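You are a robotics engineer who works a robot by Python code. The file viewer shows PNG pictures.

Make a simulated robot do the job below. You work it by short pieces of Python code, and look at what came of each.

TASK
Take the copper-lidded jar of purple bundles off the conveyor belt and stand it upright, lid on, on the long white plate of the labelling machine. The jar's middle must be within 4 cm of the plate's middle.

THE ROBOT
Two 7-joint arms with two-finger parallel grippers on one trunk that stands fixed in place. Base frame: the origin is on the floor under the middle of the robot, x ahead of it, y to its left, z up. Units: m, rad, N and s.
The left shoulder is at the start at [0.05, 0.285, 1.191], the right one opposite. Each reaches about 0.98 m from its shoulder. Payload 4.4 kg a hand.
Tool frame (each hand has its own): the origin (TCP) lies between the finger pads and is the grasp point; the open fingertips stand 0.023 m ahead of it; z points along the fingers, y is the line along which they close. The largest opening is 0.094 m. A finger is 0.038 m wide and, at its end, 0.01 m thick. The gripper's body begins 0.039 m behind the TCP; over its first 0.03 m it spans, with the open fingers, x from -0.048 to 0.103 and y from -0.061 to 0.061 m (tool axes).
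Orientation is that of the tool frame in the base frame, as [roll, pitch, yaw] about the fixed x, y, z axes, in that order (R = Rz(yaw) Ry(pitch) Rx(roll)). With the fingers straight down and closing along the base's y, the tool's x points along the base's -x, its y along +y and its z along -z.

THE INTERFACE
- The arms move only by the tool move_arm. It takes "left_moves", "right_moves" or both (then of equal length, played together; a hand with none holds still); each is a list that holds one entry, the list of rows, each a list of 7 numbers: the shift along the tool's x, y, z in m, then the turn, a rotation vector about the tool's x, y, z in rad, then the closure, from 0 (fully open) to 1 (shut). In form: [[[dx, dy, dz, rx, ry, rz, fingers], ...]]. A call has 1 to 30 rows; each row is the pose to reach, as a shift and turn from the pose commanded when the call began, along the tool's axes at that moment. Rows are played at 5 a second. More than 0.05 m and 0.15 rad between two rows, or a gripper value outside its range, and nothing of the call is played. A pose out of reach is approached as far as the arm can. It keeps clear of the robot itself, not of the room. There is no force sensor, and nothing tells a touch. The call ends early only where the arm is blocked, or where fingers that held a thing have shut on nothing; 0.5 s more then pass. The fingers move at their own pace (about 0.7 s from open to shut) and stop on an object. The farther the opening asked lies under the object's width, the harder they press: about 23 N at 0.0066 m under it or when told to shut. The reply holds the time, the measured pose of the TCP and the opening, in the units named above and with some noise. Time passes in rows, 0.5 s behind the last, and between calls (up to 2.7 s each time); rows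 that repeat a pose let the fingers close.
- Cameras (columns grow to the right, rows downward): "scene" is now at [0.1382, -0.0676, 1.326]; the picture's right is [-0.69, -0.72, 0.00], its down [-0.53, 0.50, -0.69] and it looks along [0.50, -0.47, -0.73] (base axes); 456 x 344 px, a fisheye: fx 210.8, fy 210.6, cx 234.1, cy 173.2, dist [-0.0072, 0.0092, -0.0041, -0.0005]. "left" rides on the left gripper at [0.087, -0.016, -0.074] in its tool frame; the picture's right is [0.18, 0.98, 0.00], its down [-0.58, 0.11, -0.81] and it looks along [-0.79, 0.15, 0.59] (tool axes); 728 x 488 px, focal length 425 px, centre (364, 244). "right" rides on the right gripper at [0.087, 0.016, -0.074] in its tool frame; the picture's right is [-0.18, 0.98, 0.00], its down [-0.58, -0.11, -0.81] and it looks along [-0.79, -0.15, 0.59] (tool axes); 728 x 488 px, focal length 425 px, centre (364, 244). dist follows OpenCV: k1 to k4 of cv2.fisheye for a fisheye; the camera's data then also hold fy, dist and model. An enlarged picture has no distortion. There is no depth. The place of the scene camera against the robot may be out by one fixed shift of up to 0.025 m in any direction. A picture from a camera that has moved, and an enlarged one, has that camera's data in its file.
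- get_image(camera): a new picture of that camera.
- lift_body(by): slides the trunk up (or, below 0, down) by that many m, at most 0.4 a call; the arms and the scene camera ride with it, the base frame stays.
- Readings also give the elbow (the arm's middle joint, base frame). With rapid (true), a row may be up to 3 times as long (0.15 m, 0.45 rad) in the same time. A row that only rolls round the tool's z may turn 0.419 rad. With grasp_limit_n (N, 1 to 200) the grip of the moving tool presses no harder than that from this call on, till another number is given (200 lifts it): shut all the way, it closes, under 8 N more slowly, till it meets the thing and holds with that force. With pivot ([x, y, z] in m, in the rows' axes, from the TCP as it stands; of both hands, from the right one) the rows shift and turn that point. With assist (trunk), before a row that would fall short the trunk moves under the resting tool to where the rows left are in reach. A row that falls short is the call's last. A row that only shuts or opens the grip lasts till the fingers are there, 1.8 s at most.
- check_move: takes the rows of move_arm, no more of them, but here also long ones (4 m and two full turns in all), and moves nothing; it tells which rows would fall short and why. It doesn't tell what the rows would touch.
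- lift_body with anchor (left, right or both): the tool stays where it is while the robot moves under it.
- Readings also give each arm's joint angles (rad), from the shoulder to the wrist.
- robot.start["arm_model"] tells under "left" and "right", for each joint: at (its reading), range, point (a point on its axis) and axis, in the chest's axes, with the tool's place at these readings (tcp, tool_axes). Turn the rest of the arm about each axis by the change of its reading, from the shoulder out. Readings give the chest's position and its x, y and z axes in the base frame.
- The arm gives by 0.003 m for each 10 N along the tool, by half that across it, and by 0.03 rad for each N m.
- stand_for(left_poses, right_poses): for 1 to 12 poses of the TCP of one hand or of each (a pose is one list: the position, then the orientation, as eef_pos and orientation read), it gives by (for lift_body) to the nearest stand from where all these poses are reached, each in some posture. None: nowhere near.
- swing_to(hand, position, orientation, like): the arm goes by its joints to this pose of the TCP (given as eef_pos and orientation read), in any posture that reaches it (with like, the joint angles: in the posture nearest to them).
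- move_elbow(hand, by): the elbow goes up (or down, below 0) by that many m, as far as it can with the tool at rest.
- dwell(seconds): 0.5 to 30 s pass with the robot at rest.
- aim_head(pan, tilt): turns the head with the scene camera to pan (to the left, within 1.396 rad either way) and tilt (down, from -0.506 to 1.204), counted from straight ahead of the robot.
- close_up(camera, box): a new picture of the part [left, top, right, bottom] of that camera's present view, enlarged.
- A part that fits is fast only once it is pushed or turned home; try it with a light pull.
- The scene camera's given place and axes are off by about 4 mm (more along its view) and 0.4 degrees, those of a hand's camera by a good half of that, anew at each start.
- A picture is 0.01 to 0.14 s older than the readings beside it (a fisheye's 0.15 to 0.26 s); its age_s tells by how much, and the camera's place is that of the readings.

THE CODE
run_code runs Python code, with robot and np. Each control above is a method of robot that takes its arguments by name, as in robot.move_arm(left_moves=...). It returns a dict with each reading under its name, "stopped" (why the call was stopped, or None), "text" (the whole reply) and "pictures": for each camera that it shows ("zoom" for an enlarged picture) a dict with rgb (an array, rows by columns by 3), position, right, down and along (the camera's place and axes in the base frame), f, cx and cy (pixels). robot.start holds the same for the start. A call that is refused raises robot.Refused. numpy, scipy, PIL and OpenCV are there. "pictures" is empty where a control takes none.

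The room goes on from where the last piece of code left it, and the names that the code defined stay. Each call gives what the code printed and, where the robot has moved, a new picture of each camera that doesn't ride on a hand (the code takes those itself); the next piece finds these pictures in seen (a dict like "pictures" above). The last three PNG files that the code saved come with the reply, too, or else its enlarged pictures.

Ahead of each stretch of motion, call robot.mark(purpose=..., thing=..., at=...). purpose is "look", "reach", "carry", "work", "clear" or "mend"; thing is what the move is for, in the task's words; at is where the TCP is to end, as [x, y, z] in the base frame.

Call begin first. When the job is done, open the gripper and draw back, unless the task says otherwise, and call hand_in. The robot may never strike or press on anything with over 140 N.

Request:
begin()

```text
The code runs in /workdir/runs/start0.
time_s: 0.0
left_eef_pos: [0.5897, -0.0338, 1.1659]
left_orientation: [3.14, 0.0, -3.139]
left_gripper_width: 0.0941
left_joint angles: [1.48, 0.099, -1.105, 1.445, 1.41, -2.011, 1.29]
left_elbow: [0.4716, 0.3077, 1.1613]
right_eef_pos: [0.4024, -0.5165, 1.2091]
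right_orientation: [-3.141, 0.001, -3.141]
right_gripper_width: 0.0942
right_joint angles: [0.073, 1.723, 0.311, 2.056, -1.25, 1.833, -2.595]
right_elbow: [0.0652, -0.6981, 1.2602]
trunk travel left (down, up): [-0.27, 0.294]
chest position: [-0.0001, -0.0001, 1.191]
chest axes: [[1.0, 0.0, 0.0], [0.0, 1.0, 0.0], [0.0, 0.0, 1.0]]
head pan, tilt: [-0.763, 0.815]
at 0 s; pictures: scene
```

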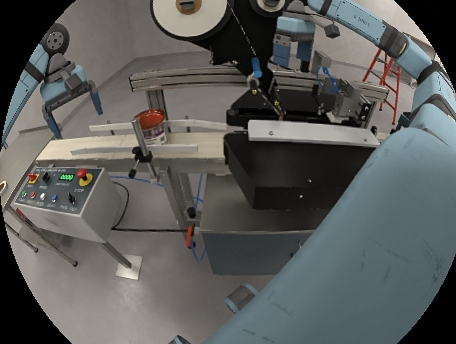

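```python
from PIL import Image
print(robot.start.keys())
print(robot.start['text'])
print(robot.start['arm_model'])
def save(p,name,s=1):
    im=Image.fromarray(p['rgb'])
    if s!=1: im=im.resize((im.width*s,im.height*s),Image.LANCZOS)
    im.save(name)
def info(p): print({k:(np.round(v,4).tolist() if isinstance(v,(list,np.ndarray)) else v) for k,v in p.items() if k!='rgb'})
S0=robot.get_image(camera='scene')['pictures']['scene']; info(S0); save(S0,'s0.png',3)
L0=robot.get_image(camera='left')['pictures']['left']; info(L0); save(L0,'l0.png')
R0=robot.get_image(camera='right')['pictures']['right']; info(R0); save(R0,'r0.png')
```

```text
dict_keys(['stopped', 'text', 'time_s', 'left_eef_pos', 'left_orientation', 'left_gripper_width', 'left_joint angles', 'left_elbow', 'right_eef_pos', 'right_orientation', 'right_gripper_width', 'right_joint angles', 'right_elbow', 'trunk travel left (down, up)', 'chest position', 'chest axes', 'head pan, tilt', 'pictures', 'arm_model'])
time_s: 0.0
left_eef_pos: [0.5897, -0.0338, 1.1659]
left_orientation: [3.14, 0.0, -3.139]
left_gripper_width: 0.0941
left_joint angles: [1.48, 0.099, -1.105, 1.445, 1.41, -2.011, 1.29]
left_elbow: [0.4716, 0.3077, 1.1613]
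right_eef_pos: [0.4024, -0.5165, 1.2091]
right_orientation: [-3.141, 0.001, -3.141]
right_gripper_width: 0.0942
right_joint angles: [0.073, 1.723, 0.311, 2.056, -1.25, 1.833, -2.595]
right_elbow: [0.0652, -0.6981, 1.2602]
trunk travel left (down, up): [-0.27, 0.294]
chest position: [-0.0001, -0.0001, 1.191]
chest axes: [[1.0, 0.0, 0.0], [0.0, 1.0, 0.0], [0.0, 0.0, 1.0]]
head pan, tilt: [-0.763, 0.815]
{'left': {'at': [1.47952, 0.09966, -1.10444, 1.44566, 1.41058, -2.0101, 1.28997], 'range': [[-1.15192, 2.96706], [-0.40143, 2.56563], [-2.56563, 2.56563], [0.03491, 2.51327], [-2.86234, 2.86234], [-2.00713, 2.00713], [-3.00197, 3.00197]], 'point': [[0.05, 0.2094, 0.0], [0.05, 0.285, 0.0], [0.1749, 0.2975, -0.0114], [0.4688, 0.309, -0.0293], [0.5204, 0.2019, 0.0222], [0.5889, -0.0346, 0.1378], [0.5889, -0.0346, 0.0828]], 'axis': [[0.0, -1.0, 0.0], [0.0911, 0.0, 0.9958], [-0.9909, -0.0994, 0.0906], [-0.0368, -0.4474, -0.8936], [-0.2521, 0.8694, -0.4249], [-0.9605, -0.2782, 0.0005], [0.0005, -0.0002, 1.0]], 'slides': [False, False, False, False, False, False, False], 'tcp': [0.5888, -0.0346, -0.0242], 'tool_axes': [[-1.0, -0.0011, 0.0005], [-0.0011, 1.0, 0.0002], [-0.0005, 0.0002, -1.0]]}, 'right': {'at': [0.0733, 1.72177, 0.31049, 2.05565, -1.24966, 1.8326, -2.59548], 'range': [[-1.15192, 2.96706], [-0.40143, 2.56563], [-2.56563, 2.56563], [0.03491, 2.51327], [-2.86234, 2.86234], [-2.00713, 2.00713], [-3.00197, 3.00197]], 'point': [[0.05, -0.2094, 0.0], [0.05, -0.285, 0.0], [0.0486, -0.4096, 0.0189], [0.0639, -0.6993, 0.0704], [0.1781, -0.6522, 0.1096], [0.4027, -0.5158, 0.1799], [0.4027, -0.5159, 0.1249]], 'axis': [[0.0, -1.0, 0.0], [-0.9973, 0.0, -0.0733], [-0.011, -0.9886, 0.15], [-0.3737, 0.1432, 0.9164], [0.8257, 0.5014, 0.2584], [-0.5189, 0.8549, -0.0007], [0.0, -0.0008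, -1.0]], 'slides': [False, False, False, False, False, False, False], 'tcp': [0.4027, -0.5159, 0.0179], 'tool_axes': [[-1.0, 0.0006, 0.0], [0.0006, 1.0, -0.0008], [0.0, -0.0008, -1.0]]}}
{'position': [0.1382, -0.0676, 1.326], 'right': [-0.6904, -0.7234, 0.0], 'down': [-0.5265, 0.5025, -0.6858], 'along': [0.4961, -0.4735, -0.7278], 'f': 210.8, 'cx': 234.1, 'cy': 173.2, 'fy': 210.6, 'dist': [-0.0072, 0.0092, -0.0041, -0.0005], 'model': 'fisheye', 'age_s': 0.223}
{'position': [0.5005, -0.0514, 1.2393], 'right': [-0.1858, 0.9826, -0.0006], 'down': [0.5819, 0.1105, 0.8057], 'along': [0.7917, 0.1493, -0.5923], 'f': 424.7, 'cx': 364.0, 'cy': 244.0, 'age_s': 0.021}
{'position': [0.3167, -0.4998, 1.2829], 'right': [0.1845, 0.9828, -0.0008], 'down': [0.5817, -0.1086, 0.8061], 'along': [0.7922, -0.1492, -0.5918], 'f': 424.7, 'cx': 364.0, 'cy': 244.0, 'age_s': 0.04}
at 0 s; pictures: s0.png, l0.png, r0.png
```

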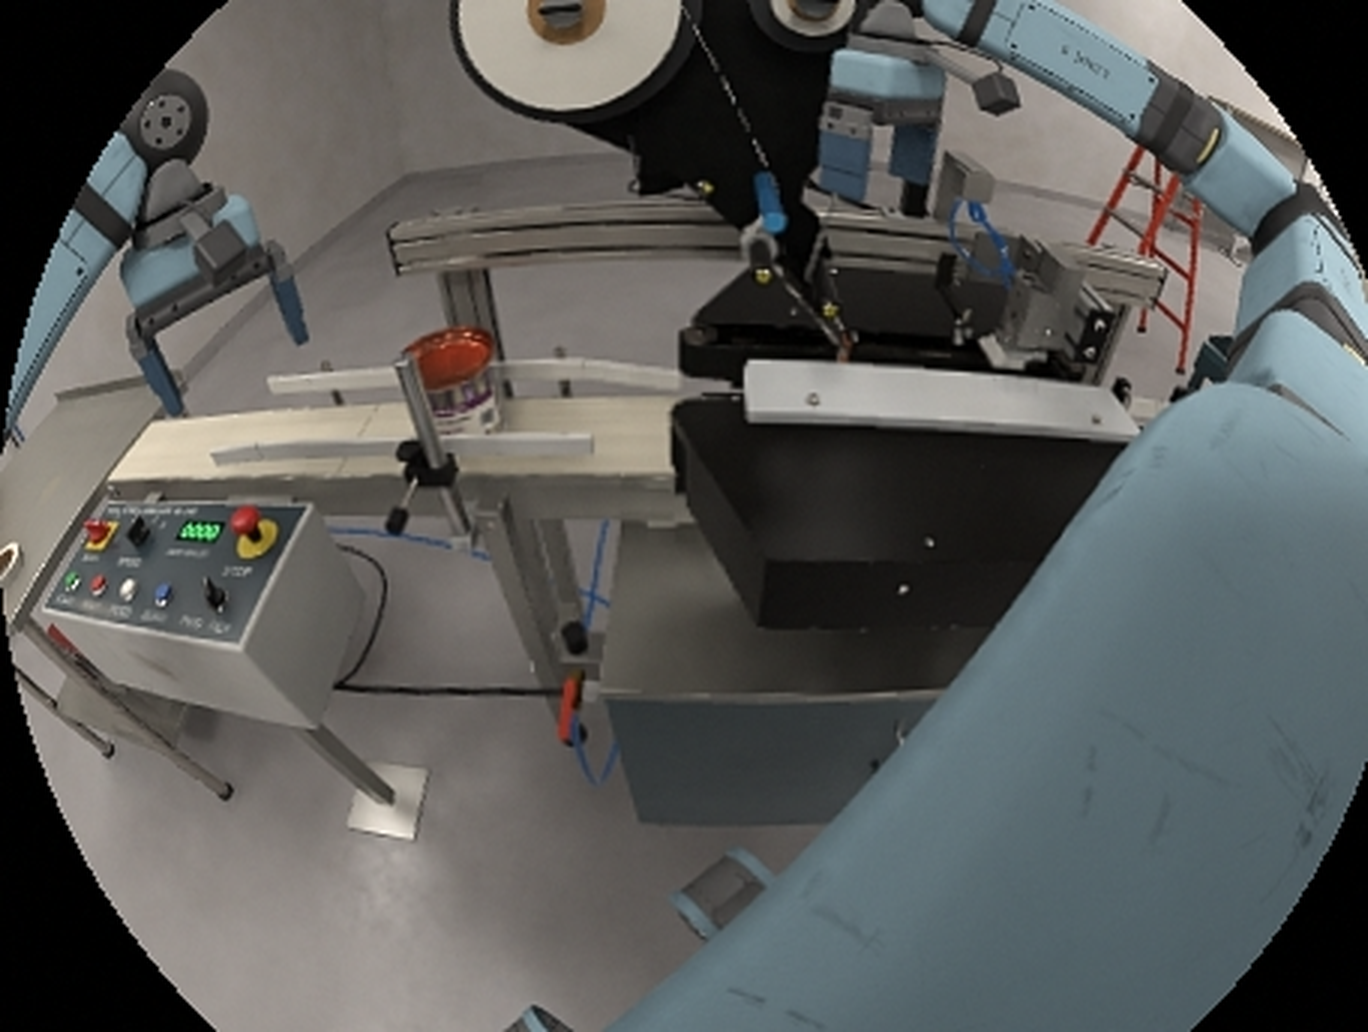

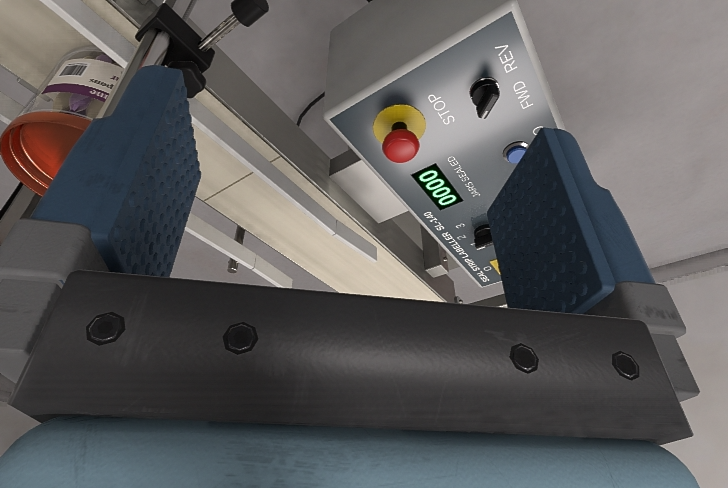

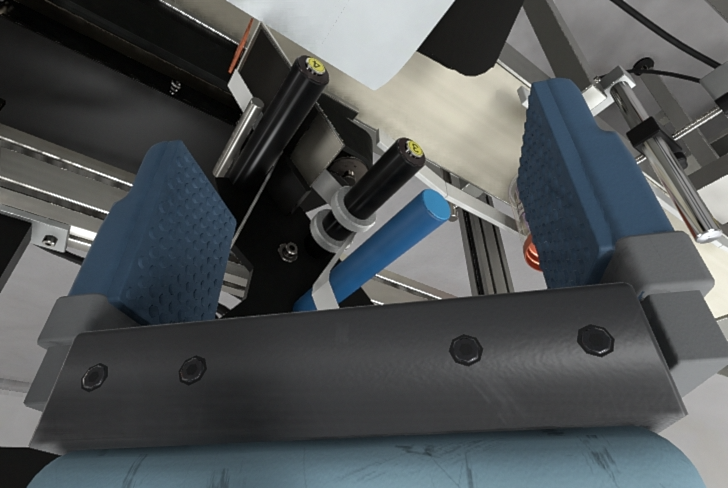

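```python
Z1=robot.close_up(camera='scene',box=[110,90,190,170])['pictures']['zoom']; info(Z1); save(Z1,'z1.png')
Z2=robot.close_up(camera='scene',box=[220,70,400,190])['pictures']['zoom']; info(Z2); save(Z2,'z2.png')
Z3=robot.close_up(camera='left',box=[0,0,290,220])['pictures']['zoom']; info(Z3); save(Z3,'z3.png')
print(Z1['rgb'].shape,Z2['rgb'].shape,Z3['rgb'].shape)
```

```text
{'position': [0.1382, -0.0676, 1.326], 'right': [-0.6904, -0.7234, 0.0], 'down': [-0.5265, 0.5025, -0.6858], 'along': [0.4961, -0.4735, -0.7278], 'f': 909.1, 'cx': 649.1, 'cy': 452.7, 'age_s': 0.223}
{'position': [0.1382, -0.0676, 1.326], 'right': [-0.6904, -0.7234, 0.0], 'down': [-0.5265, 0.5025, -0.6858], 'along': [0.4961, -0.4735, -0.7278], 'f': 377.0, 'cx': 27.5, 'cy': 341.9, 'age_s': 0.223}
{'position': [0.5005, -0.0514, 1.2393], 'right': [-0.1858, 0.9826, -0.0006], 'down': [0.5819, 0.1105, 0.8057], 'along': [0.7917, 0.1493, -0.5923], 'f': 942.0, 'cx': 807.4, 'cy': 541.2, 'age_s': 0.021}
(456, 456, 3) (456, 456, 3) (488, 728, 3)
at 0 s; pictures: z1.png, z2.png, z3.png
```

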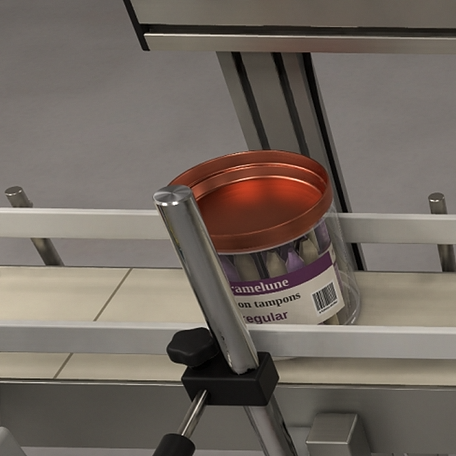

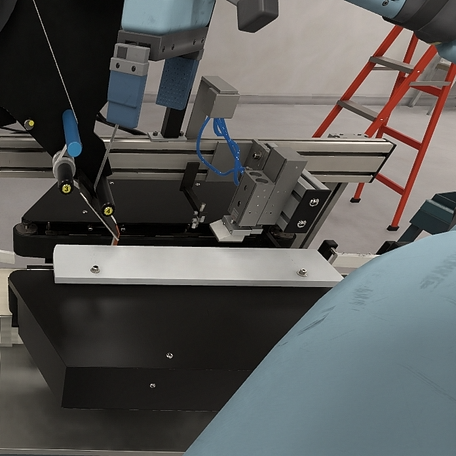

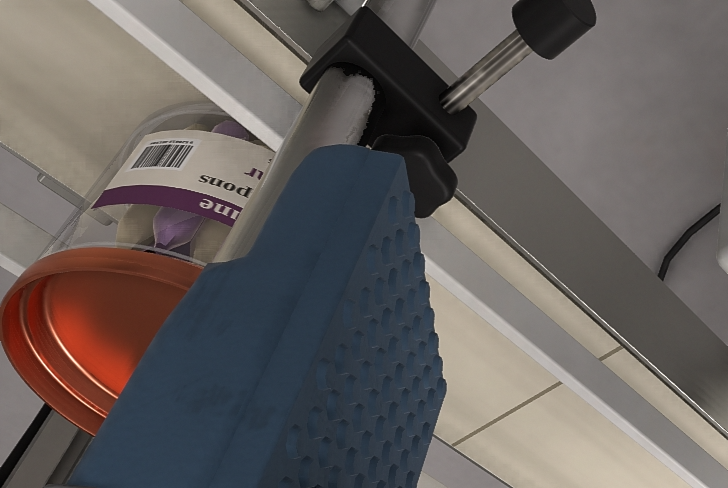

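```python
import cv2
def ray(p,u,v):
    if p.get('model')=='fisheye':
        K=np.array([[p['f'],0,p['cx']],[0,p['fy'],p['cy']],[0,0,1]])
        x,y=cv2.fisheye.undistortPoints(np.array([[[u,v]]],float),K,np.array(p['dist']))[0,0]
    else:
        x,y=(u-p['cx'])/p['f'],(v-p['cy'])/p['f']
    d=np.array(p['right'])*x+np.array(p['down'])*y+np.array(p['along'])
    return np.array(p['position']),d/np.linalg.norm(d)
def proj(p,X):
    X=np.atleast_2d(X)-np.array(p['position'])
    c=np.stack([X@np.array(p['right']),X@np.array(p['down']),X@np.array(p['along'])],1)
    if p.get('model')=='fisheye':
        K=np.array([[p['f'],0,p['cx']],[0,p['fy'],p['cy']],[0,0,1]])
        return cv2.fisheye.projectPoints(c[None],np.zeros(3),np.zeros(3),K,np.array(p['dist']))[0][0]
    return np.stack([c[:,0]/c[:,2]*p['f']+p['cx'],c[:,1]/c[:,2]*p['f']+p['cy']],1)
def tri(*obs):
    A=np.zeros((3,3));b=np.zeros(3);rs=[ray(*o) for o in obs]
    for o,d in rs:
        M=np.eye(3)-np.outer(d,d);A+=M;b+=M@o
    X=np.linalg.solve(A,b)
    return X,[float(np.linalg.norm(np.cross(X-o,d))) for o,d in rs]
def onz(p,u,v,z):
    o,d=ray(p,u,v);return o+d*(z-o[2])/d[2]
print('barcode',tri((Z1,324,297),(Z3,163,154)))
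print('knob',tri((Z1,190,344),(Z3,414,175)))
print('seam near', tri((Z1,55,378),(Z3,622,348)))
Z4=robot.close_up(camera='right',box=[200,0,560,240])['pictures']['zoom']; info(Z4); save(Z4,'z4.png')
Z5=robot.close_up(camera='scene',box=[230,100,310,160])['pictures']['zoom']; info(Z5); save(Z5,'z5.png',2)
Z6=robot.close_up(camera='scene',box=[320,95,400,165])['pictures']['zoom']; info(Z6); save(Z6,'z6.png',2)
```

```text
barcode (array([ 0.79694165, -0.30222049,  0.84026433]), [0.004459756261599812, 0.0044597562615997875])
knob (array([ 0.75437141, -0.17653406,  0.88497549]), [0.005865099423805673, 0.005865099423805687])
seam near (array([ 0.91192104, -0.09528495,  0.80067519]), [0.005218497122559676, 0.005218497122559643])
{'position': [0.3167, -0.4998, 1.2829], 'right': [0.1845, 0.9828, -0.0008], 'down': [0.5817, -0.1086, 0.8061], 'along': [0.7922, -0.1492, -0.5918], 'f': 858.8, 'cx': 331.6, 'cy': 493.4, 'age_s': 0.04}
{'position': [0.1382, -0.0676, 1.326], 'right': [-0.6904, -0.7234, 0.0], 'down': [-0.5265, 0.5025, -0.6858], 'along': [0.4961, -0.4735, -0.7278], 'f': 1099.5, 'cx': 22.2, 'cy': 471.4, 'age_s': 0.223}
{'position': [0.1382, -0.0676, 1.326], 'right': [-0.6904, -0.7234, 0.0], 'down': [-0.5265, 0.5025, -0.6858], 'along': [0.4961, -0.4735, -0.7278], 'f': 708.1, 'cx': -306.5, 'cy': 422.2, 'age_s': 0.223}
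at 0 s; pictures: z4.png, z5.png, z6.png
```

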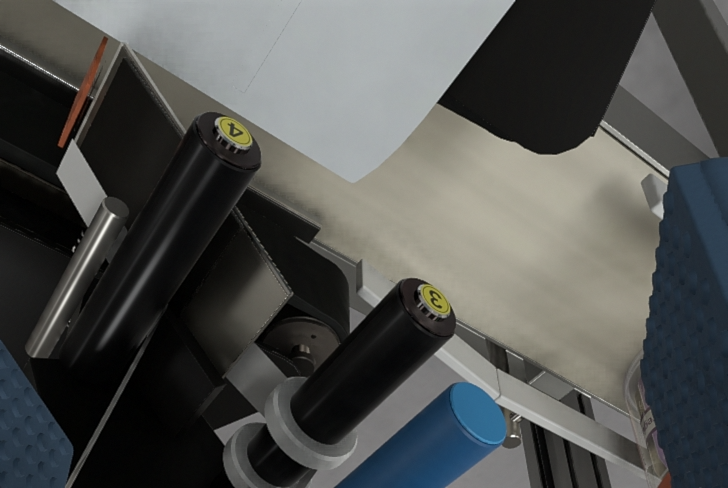

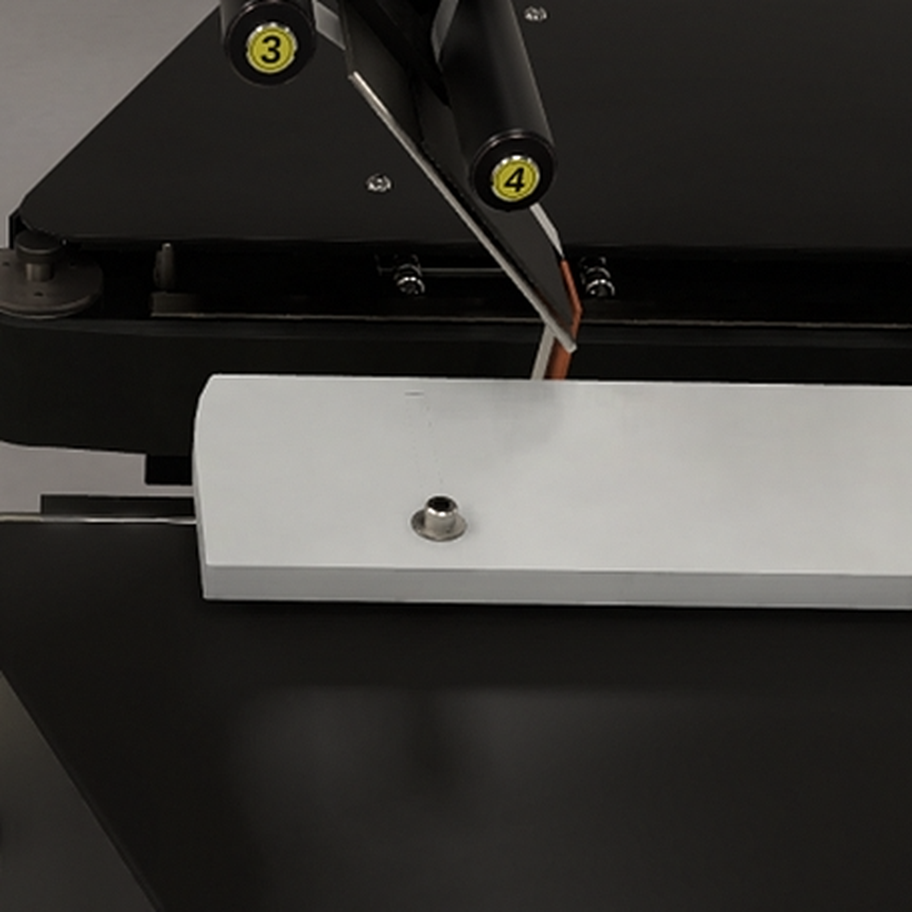

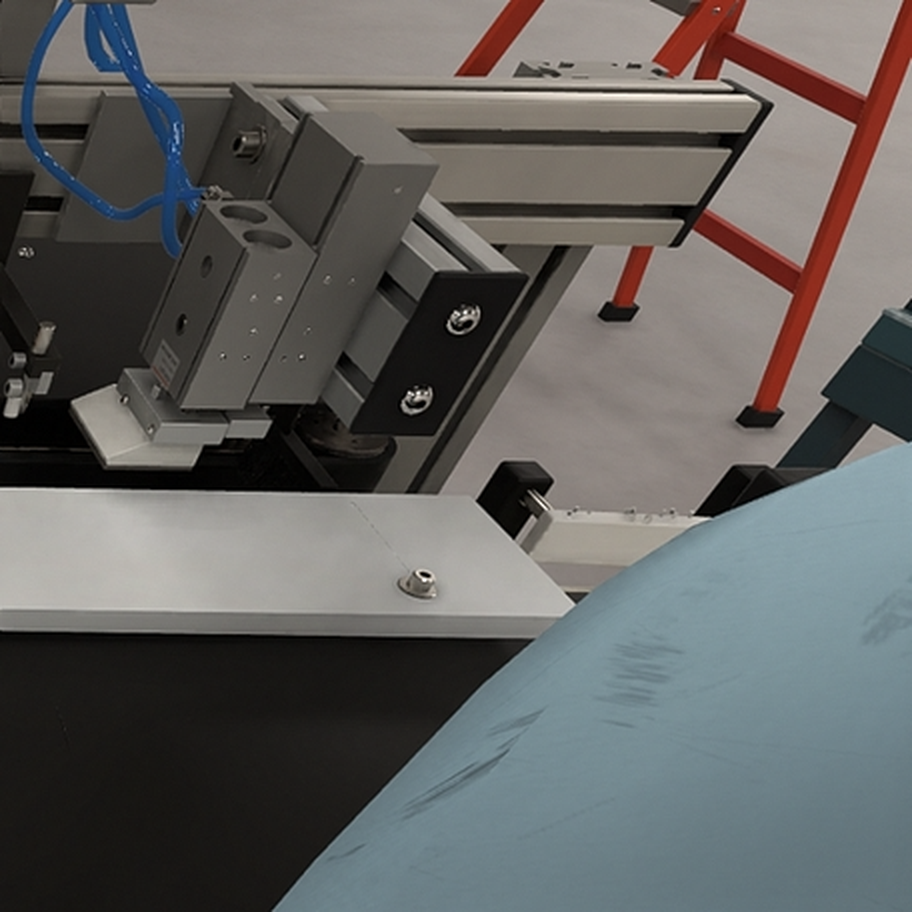

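```python
print('r3',tri((Z5,271/2,49/2),(Z4,434,299)))
print('r4',tri((Z5,515/2,180/2),(Z4,235,131)))
print('corner',tri((Z5,213/2,375/2),(Z4,353,183)))
from scipy.spatial.transform import Rotation as Rot
from PIL import ImageDraw
def pose(r,h):
    return np.array(r[h+'_eef_pos']),Rot.from_euler('xyz',r[h+'_orientation']).as_matrix()
Z7=robot.close_up(camera='scene',box=[35,70,115,150])['pictures']['zoom']; info(Z7)
Z8=robot.close_up(camera='scene',box=[262,12,332,82])['pictures']['zoom']; info(Z8)
def overlay(p,pts,name,s=2,lines=(),r=3):
    im=Image.fromarray(p['rgb']).resize((p['rgb'].shape[1]*s,p['rgb'].shape[0]*s),Image.LANCZOS)
    d=ImageDraw.Draw(im)
    if len(pts):
        for u,v in (proj(p,np.array(pts))+0.5)*s-0.5:
            d.ellipse([u-r,v-r,u+r,v+r],outline=(255,255,0))
    for l in lines:
        q=(proj(p,np.array(l))+0.5)*s-0.5
        d.line([tuple(x) for x in q],fill=(0,255,0),width=1)
    im.save(name)
for h,Z,n in (('left',Z7,'z7.png'),('right',Z8,'z8.png')):
    P,R=pose(robot.start,h)
    lines=[]
    for s in (-1,1):
        lines.append([P+R@np.array([x,s*y,0.023]) for x,y in ((-.019,.047),(.019,.047),(.019,.057),(-.019,.057),(-.019,.047))])
    overlay(Z,[P],n,2,lines)
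```

```text
r3 (array([ 0.50710832, -0.50188587,  1.06679451]), [5.1310739908979445e-05, 5.131073990915374e-05])
r4 (array([ 0.46232318, -0.55859099,  1.02616473]), [0.0006561242567185319, 0.000656124256718447])
corner (array([ 0.54713318, -0.53321516,  0.93661369]), [0.0003914855375956652, 0.0003914855375958755])
{'position': [0.1382, -0.0676, 1.326], 'right': [-0.6904, -0.7234, 0.0], 'down': [-0.5265, 0.5025, -0.6858], 'along': [0.4961, -0.4735, -0.7278], 'f': 468.3, 'cx': 754.8, 'cy': 452.8, 'age_s': 0.223}
{'position': [0.1382, -0.0676, 1.326], 'right': [-0.6904, -0.7234, 0.0], 'down': [-0.5265, 0.5025, -0.6858], 'along': [0.4961, -0.4735, -0.7278], 'f': 752.8, 'cx': -70.5, 'cy': 806.5, 'age_s': 0.223}
at 0 s; pictures: z7.png, z8.png
```

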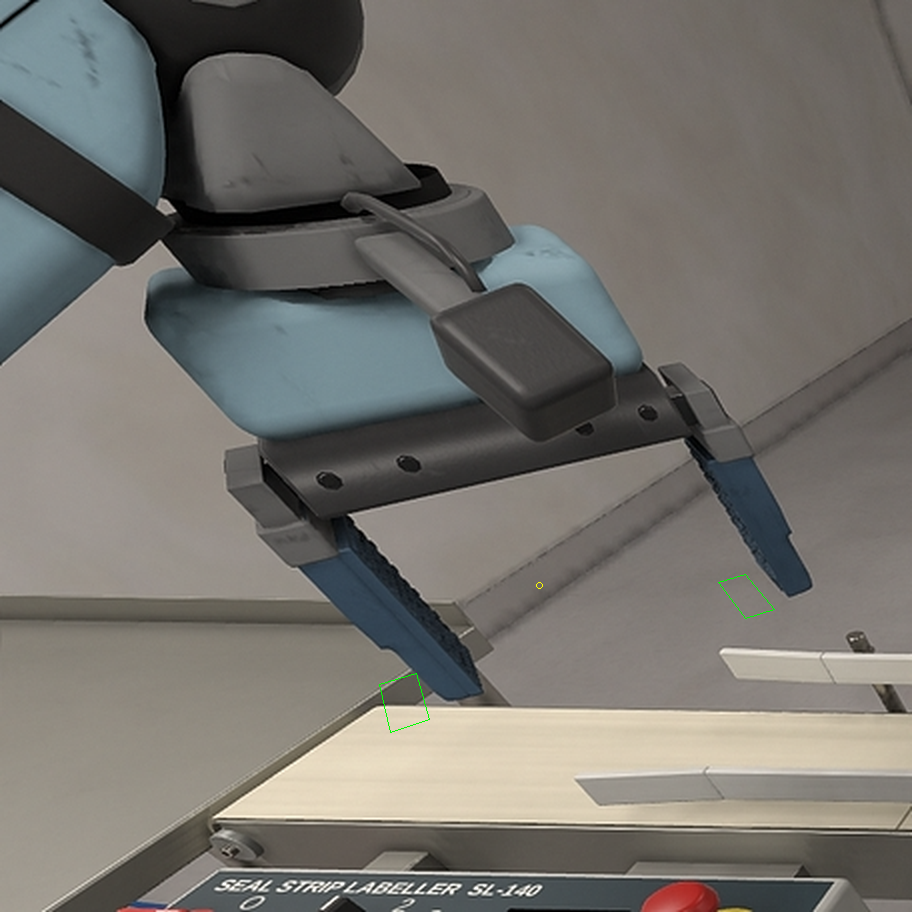

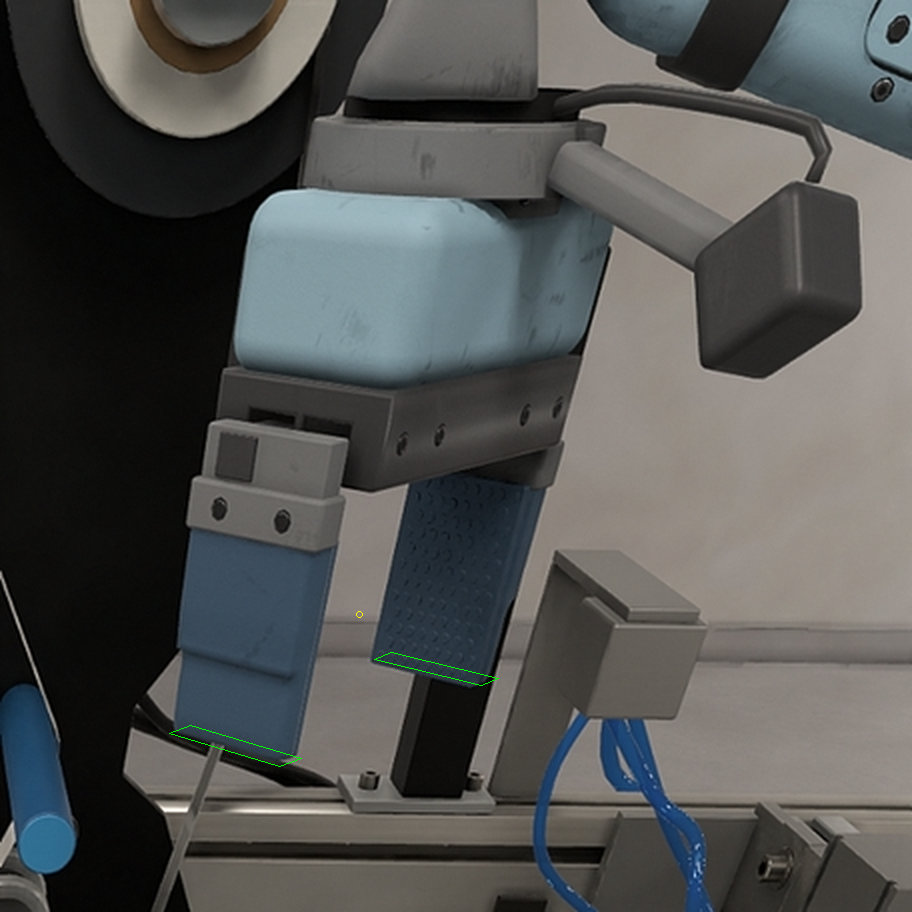

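```python
from scipy.optimize import least_squares
def totool(p,P,R):
    q=dict(p); q['position']=R.T@(np.array(p['position'])-P)
    for k in ('right','down','along'): q[k]=R.T@np.array(p[k])
    return q
PL,RL=pose(robot.start,'left');PR,RR=pose(robot.start,'right')
Lt=totool(L0,PL,RL);Rt=totool(R0,PR,RR);info(Lt);info(Rt)
Lt['position']=np.array([.087,-.016,-.074]);Rt['position']=np.array([.087,.016,-.074])
scr=[tri((Lt,*a),(Rt,*b)) for a,b in zip([(105,328),(240,338),(524,358),(625,365)],[(94,377),(192,370),(466,350),(596,341)])]
for s in scr: print(s)
PLm=np.array([0.5888,-0.0346,1.1668]);PRm=np.array([0.4027,-0.5159,1.2089])
known=[]
for (X,_),uv in zip(scr,[(648,412),None,(408,464),(329,480)]):
    if uv: known.append((Z7,PLm+RL@X,np.array(uv)/2))
for (X,_),uv in zip(scr,[(558,407),(525,415),(439,435),(402,444)]):
    known.append((Z8,PRm+RR@X,np.array(uv)/2))
known.append((Z7,PLm+RL@np.array([.018,.052,.023]),np.array([464,698])/2))
known.append((Z7,PLm+RL@np.array([.018,-.052,.023]),np.array([799,593])/2))
known.append((Z8,PRm+RR@np.array([0,.057,.023]),np.array([229,745])/2))
known.append((Z8,PRm+RR@np.array([0,-.047,.023]),np.array([425,676])/2))
pairs=[((Z1,324,297),(Z3,163,154)),((Z1,190,344),(Z3,414,175)),((Z1,55,378),(Z3,622,348)),((Z5,271/2,49/2),(Z4,434,299)),((Z5,515/2,180/2),(Z4,235,131)),((Z5,213/2,375/2),(Z4,353,183))]
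def fix(p,x=None):
    if x is None: x=XS
    q=dict(p);q['position']=np.array(p['position'])+x[:3];M=Rot.from_rotvec(x[3:6]).as_matrix()
    for k in ('right','down','along'): q[k]=M@np.array(p[k])
    return q
def res(x):
    r=[]
    for Z,X,uv in known:
        o,d=ray(fix(Z,x),*uv); r+=list(np.cross(X-o,d)/0.002)
    for a,b in pairs:
        o,d=ray(fix(a[0],x),*a[1:]);o2,d2=ray(*b);n=np.cross(d,d2);n/=np.linalg.norm(n)
        r.append((o-o2)@n/0.003)
    r+=list(x[3:]/0.006)
    return r
s=least_squares(res,np.zeros(6));XS=s.x;print(XS,np.round(s.fun,1))
for a,b in pairs: print(tri((fix(a[0]),*a[1:]),b))
```

```text
{'position': [0.0892, -0.0173, -0.0734], 'right': [0.1833, 0.9831, 0.0022], 'down': [-0.5822, 0.1103, -0.8055], 'along': [-0.7921, 0.1463, 0.5925], 'f': 424.7, 'cx': 364.0, 'cy': 244.0, 'age_s': 0.021}
{'position': [0.0856, 0.0167, -0.0739], 'right': [-0.1851, 0.9827, 0.0004], 'down': [-0.5824, -0.1094, -0.8055], 'along': [-0.7915, -0.1493, 0.5927], 'f': 424.7, 'cx': 364.0, 'cy': 244.0, 'age_s': 0.04}
(array([ 0.02646663, -0.0414652 , -0.04915083]), [0.0007443898231154964, 0.0007443898231154898])
(array([ 0.02746195, -0.02303761, -0.04953387]), [0.0007421429920790463, 0.0007421429920790451])
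(array([ 0.029717  ,  0.01944518, -0.05028687]), [0.0007867367162895654, 0.0007867367162895768])
(array([ 0.03049356,  0.03603245, -0.05056199]), [0.0008450216850367121, 0.0008450216850367067])
[-0.01124577  0.01360351  0.00303843 -0.00500521 -0.00106554  0.00187155] [-0.  -0.2 -0.   0.1  0.   0.3  0.2 -0.   0.7  0.2  0.1 -0.   0.3  0.1
  0.2  0.7  0.2  1.3  0.8  0.2  1.8  0.  -0.3 -0.  -0.4 -0.4 -0.8 -1.
 -0.1 -1.5 -0.5  0.1 -1.5 -0.2 -0.3  0.6 -0.3 -0.3 -0.2 -0.8 -0.2  0.3]
(array([ 0.79088999, -0.29439781,  0.84509643]), [0.0002617213434844274, 0.0002617213434844602])
(array([ 0.75135084, -0.17032054,  0.88637244]), [0.00037964234574992866, 0.00037964234574997723])
(array([ 0.91462039, -0.08949722,  0.79668933]), [0.0009090422532541361, 0.0009090422532541389])
(array([ 0.50840645, -0.50198336,  1.06483459]), [0.0003833600769084332, 0.00038336007690858016])
(array([ 0.46232723, -0.55928999,  1.02413833]), [0.0003927377513071584, 0.0003927377513070533])
(array([ 0.54947015, -0.53385949,  0.93179981]), [0.0003569247794198098, 0.00035692477941983716])
at 0 s; pictures: none, as the robot has not moved
```

```python
Z9=fix(robot.close_up(camera='scene',box=[124,102,174,152])['pictures']['zoom']); info(Z9); save(Z9,'z9.png',2)
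Z10=robot.close_up(camera='left',box=[0,30,170,210])['pictures']['zoom']; info(Z10); save(Z10,'z10.png',2)
Z11=robot.close_up(camera='right',box=[450,160,630,280])['pictures']['zoom']; info(Z11); save(Z11,'z11.png',1)
```

```text
{'position': [0.127, -0.054, 1.329], 'right': [-0.689, -0.7247, 0.0029], 'down': [-0.5267, 0.4981, -0.6889], 'along': [0.4978, -0.4762, -0.7249], 'f': 1477.0, 'cx': 890.9, 'cy': 593.3, 'age_s': 0.223}
{'position': [0.5005, -0.0514, 1.2393], 'right': [-0.1858, 0.9826, -0.0006], 'down': [0.5819, 0.1105, 0.8057], 'along': [0.7917, 0.1493, -0.5923], 'f': 1151.4, 'cx': 986.8, 'cy': 580.2, 'age_s': 0.021}
{'position': [0.3167, -0.4998, 1.2829], 'right': [0.1845, 0.9828, -0.0008], 'down': [0.5817, -0.1086, 0.8061], 'along': [0.7922, -0.1492, -0.5918], 'f': 1717.6, 'cx': -347.8, 'cy': 341.1, 'age_s': 0.04}
at 0 s; pictures: z9.png, z10.png, z11.png
```

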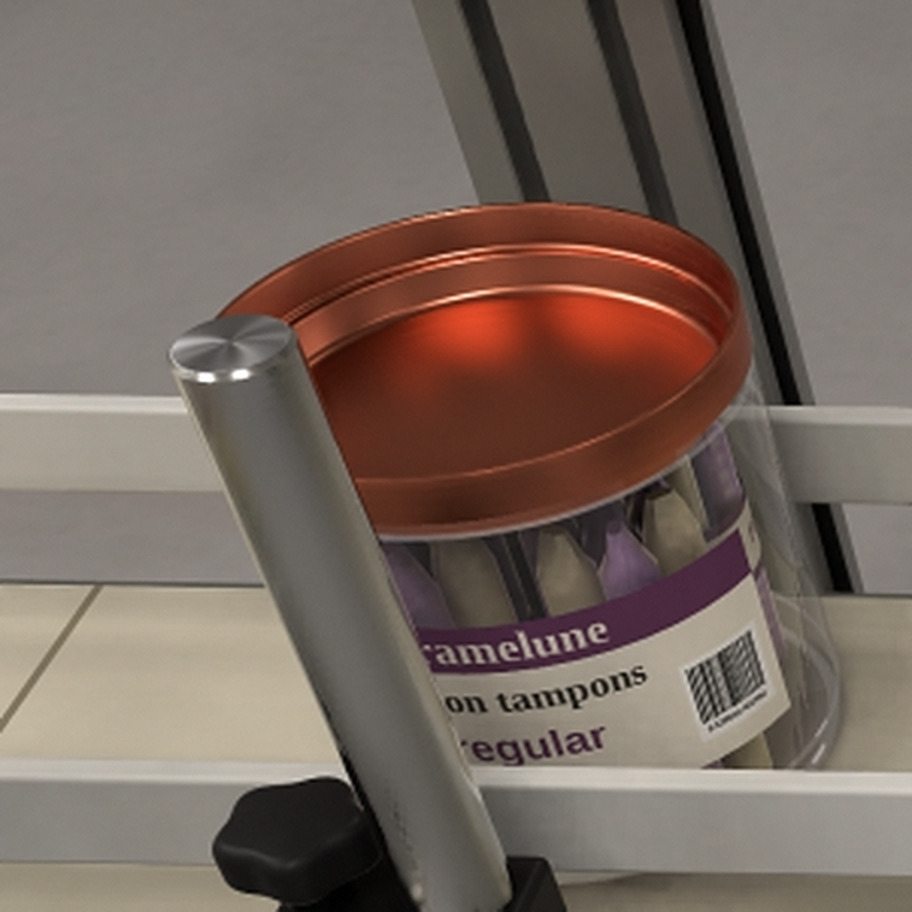

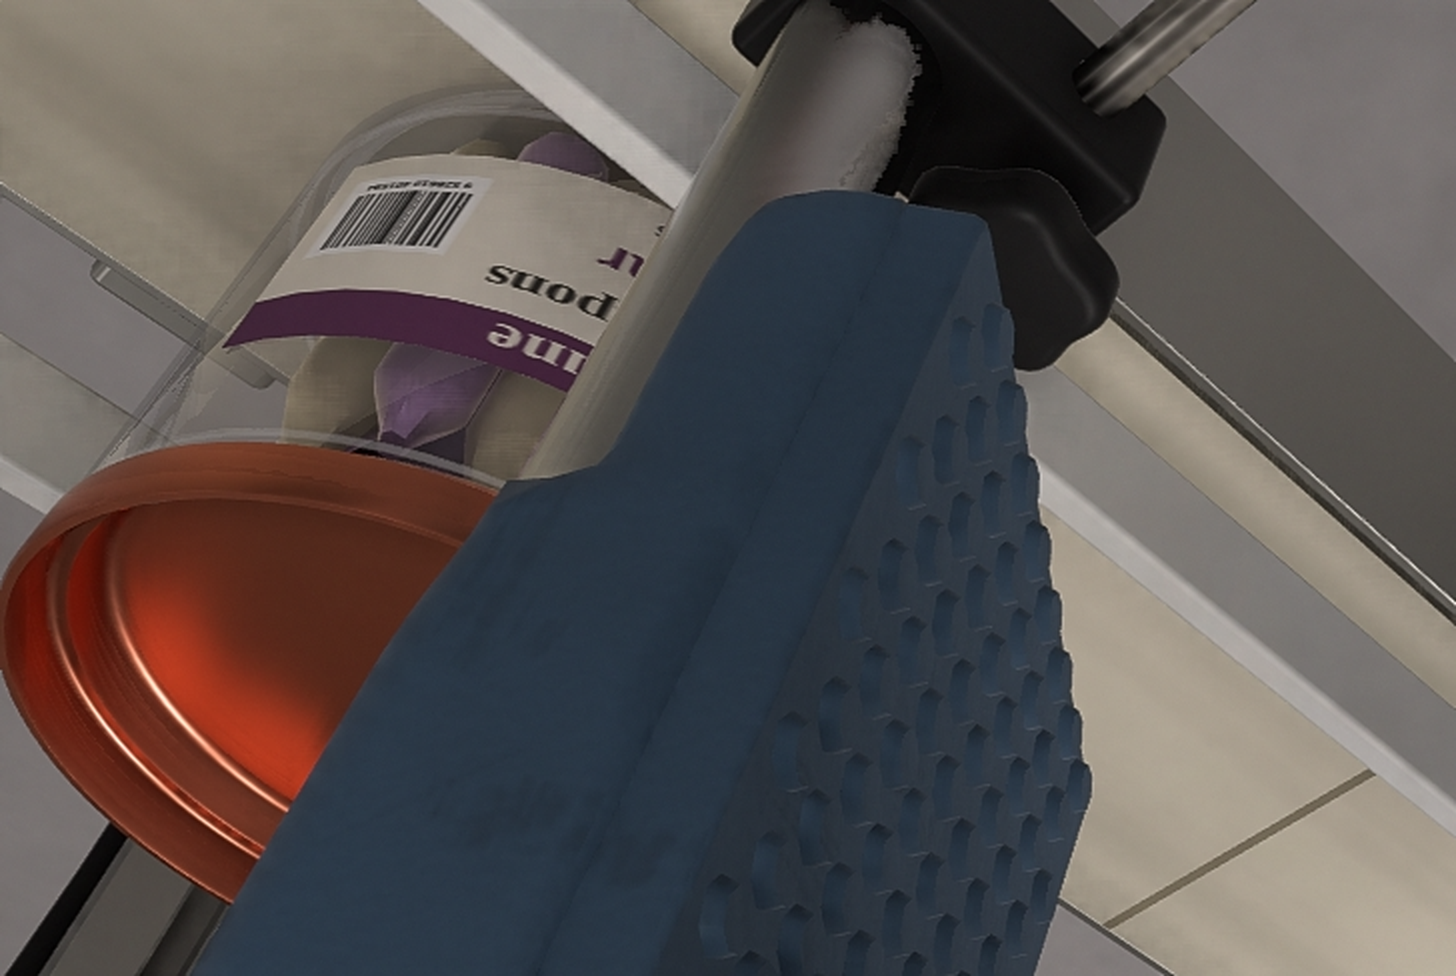

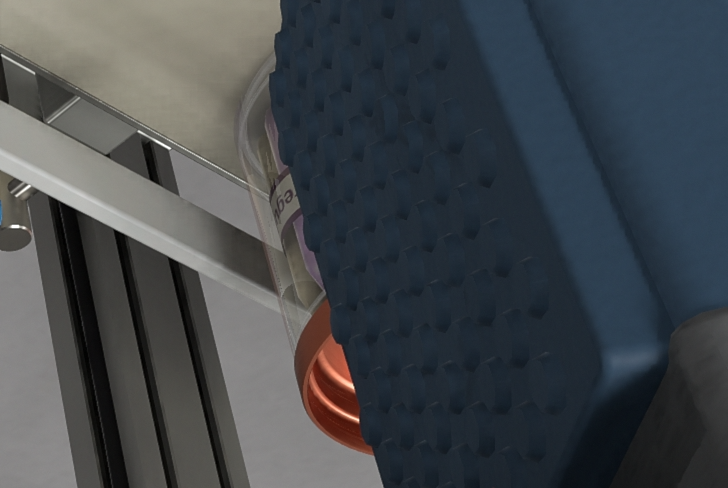

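```python
obs=[(Z9,np.array(u)/2) for u in [(217,315),(280,267),(400,220),(530,203),(640,212),(720,254),(742,300),(715,360),(640,415),(540,457),(440,477),(360,481)]]
obs+=[(Z10,np.array(u)/2) for u in [(455,541),(350,510),(240,498),(130,508),(40,548),(2,640),(30,735),(110,823),(228,902)]]
obs+=[(Z11,np.array(u)) for u in [(330,335),(312,357),(303,392),(315,423),(345,445),(372,455)]]
def rc(x):
    r=[]
    for p,uv in obs:
        X=onz(p,*uv,x[2]); r.append(np.linalg.norm(X[:2]-x[:2])-x[3])
    return r
s=least_squares(rc,[0.83,-0.27,0.9,0.05]);print(s.x,np.round(s.fun*1000,1))
JC=s.x
def circ(c,z,r): return [[c[0]+r*np.cos(t),c[1]+r*np.sin(t),z] for t in np.linspace(0,2*np.pi,80)]
ls=[circ(JC,JC[2],JC[3]),circ(JC,JC[2]-0.014,JC[3]),circ(JC,0.797,JC[3])]
overlay(Z9,[],'a.png',2,ls);overlay(Z10,[],'b.png',2,ls);overlay(Z11,[],'c.png',1,ls)
for n,Z,uv in [('far left',Z5,(213,375)),('near left',Z5,(207,563)),('screw1',Z5,(439,524)),('far right',Z6,(471,495)),('screw2',Z6,(418,587)),('right edge',Z6,(574,602)),('near edge',Z6,(550,617)),('near edge',Z6,(0,609))]:
    print(n,onz(fix(Z),uv[0]/2,uv[1]/2,0.932))
```

```text
[ 0.87235245 -0.28619915  0.91742432  0.07079336] [ 0.1  0.7  0.9 -0.   0.5 -0.7 -0.8 -2.  -3.6 -3.2 -2.8 -2.   3.6  3.7
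  2.9  2.1  1.6 -0.2 -0.9 -3.3 -6.8  0.7  1.8  2.   2.1  1.8  1.9]
far left [ 0.54877511 -0.53350162  0.932     ]
near left [ 0.47947072 -0.45766367  0.932     ]
screw1 [ 0.44450654 -0.52327255  0.932     ]
far right [ 0.1989975  -0.88278739  0.932     ]
screw2 [ 0.18798916 -0.78105658  0.932     ]
right edge [ 0.13377402 -0.82162509  0.932     ]
near edge [ 0.13764912 -0.80101909  0.932     ]
near edge [ 0.31405923 -0.62280595  0.932     ]
at 0 s; pictures: a.png, b.png, c.png
```

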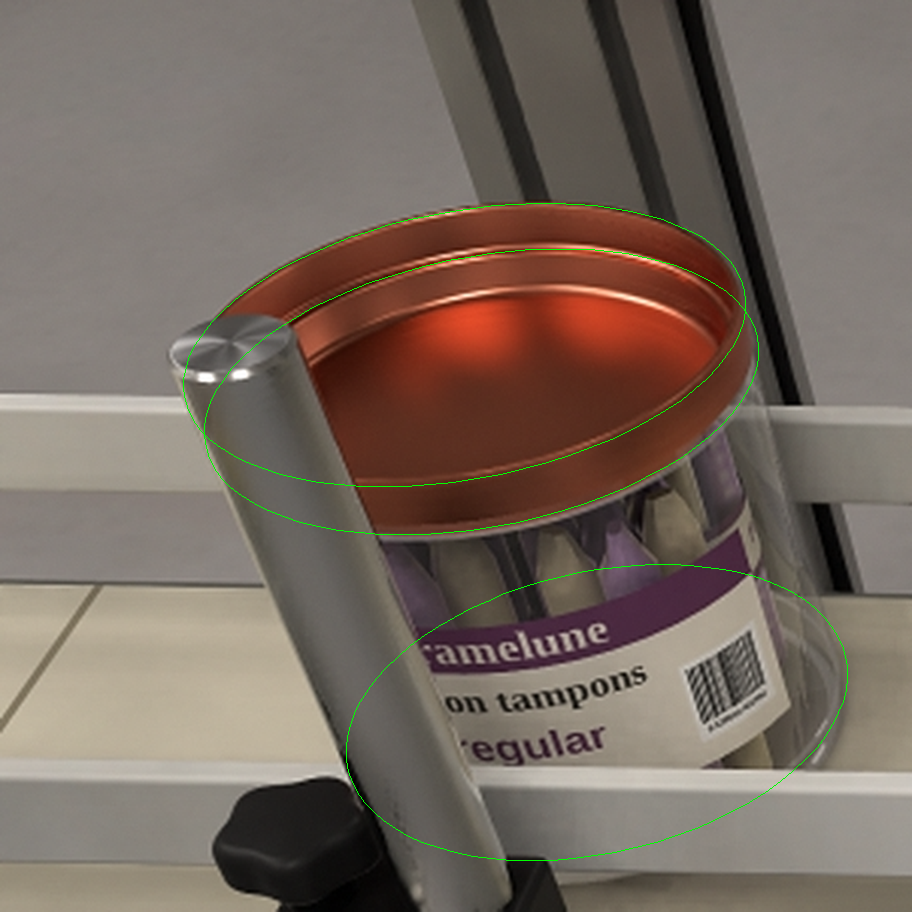

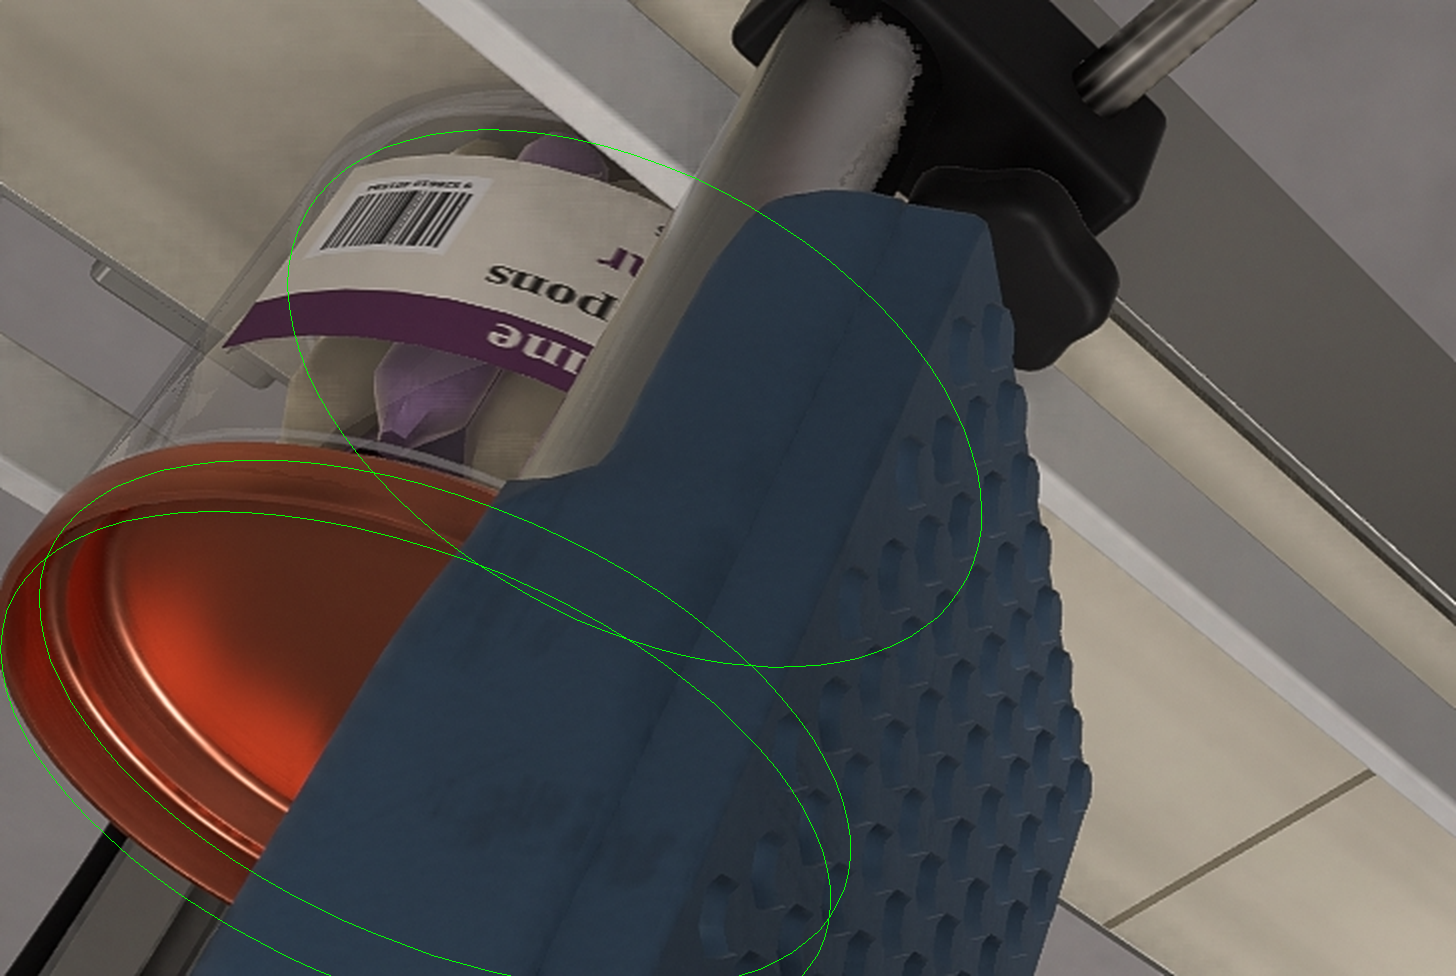

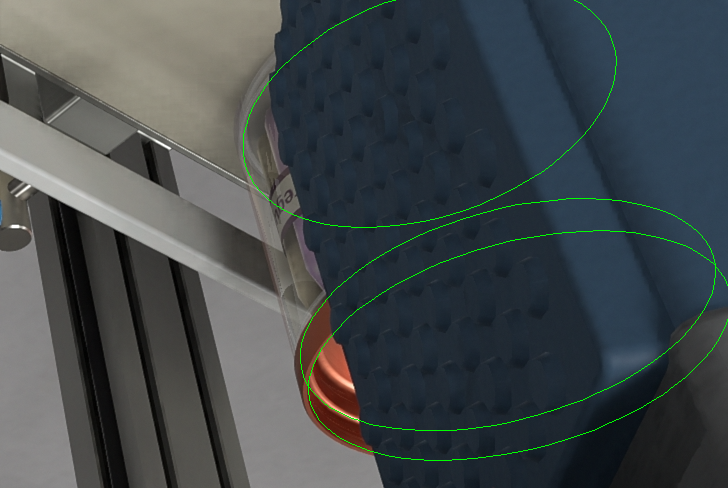

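```python
A=np.array([1,1,0])/np.sqrt(2);N=np.array([1,-1,0])/np.sqrt(2)
def an(X): X=np.array(X);return np.round([X@A,X@N,X[2]],4)
def xyz(a,n,z): return a*A+n*N+np.array([0,0,z])
def onn(p,u,v,n):
    o,d=ray(p,u,v);return o+d*(n-o@N)/(d@N)
Z12=fix(robot.close_up(camera='scene',box=[140,0,290,110])['pictures']['zoom']); info(Z12); save(Z12,'z12.png',2)
Z13=fix(robot.close_up(camera='scene',box=[110,65,240,185])['pictures']['zoom']); info(Z13); save(Z13,'z13.png',2)
Z14=fix(robot.close_up(camera='scene',box=[280,65,360,145])['pictures']['zoom']); info(Z14); save(Z14,'z14.png',2)
S0f=fix(S0)
for n in (0.72,0.8,0.88):
    print(n,[an(onn(S0f,u/3,v/3,n)) for u,v in [(562,10),(565,122),(450,20),(700,20),(640,192)]])
print('blue',an(tri((S0f,776/3,221/3),(R0,436,205))[0]))
```

```text
{'position': [0.127, -0.054, 1.329], 'right': [-0.689, -0.7247, 0.0029], 'down': [-0.5267, 0.4981, -0.6889], 'along': [0.4978, -0.4762, -0.7249], 'f': 451.0, 'cx': 293.0, 'cy': 568.1, 'age_s': 0.223}
{'position': [0.127, -0.054, 1.329], 'right': [-0.689, -0.7247, 0.0029], 'down': [-0.5267, 0.4981, -0.6889], 'along': [0.4978, -0.4762, -0.7249], 'f': 584.0, 'cx': 437.8, 'cy': 400.4, 'age_s': 0.223}
{'position': [0.127, -0.054, 1.329], 'right': [-0.689, -0.7247, 0.0029], 'down': [-0.5267, 0.4981, -0.6889], 'along': [0.4978, -0.4762, -0.7249], 'f': 841.8, 'cx': -187.4, 'cy': 562.2, 'age_s': 0.223}
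0.72 [array([0.1863, 0.72  , 1.3342]), array([0.1907, 0.72  , 1.2258]), array([0.2896, 0.72  , 1.3408]), array([0.0684, 0.72  , 1.318 ]), array([0.1246, 0.72  , 1.1517])]
0.8 [array([0.2045, 0.8   , 1.3349]), array([0.2095, 0.8   , 1.2118]), array([0.3217, 0.8   , 1.3424]), array([0.0707, 0.8   , 1.3166]), array([0.1344, 0.8   , 1.1277])]
0.88 [array([0.2227, 0.88  , 1.3356]), array([0.2283, 0.88  , 1.1979]), array([0.3539, 0.88  , 1.3439]), array([0.073 , 0.88  , 1.3151]), array([0.1443, 0.88  , 1.1037])]
blue [-0.0022  0.696   1.132 ]
at 0 s; pictures: z12.png, z13.png, z14.png
```

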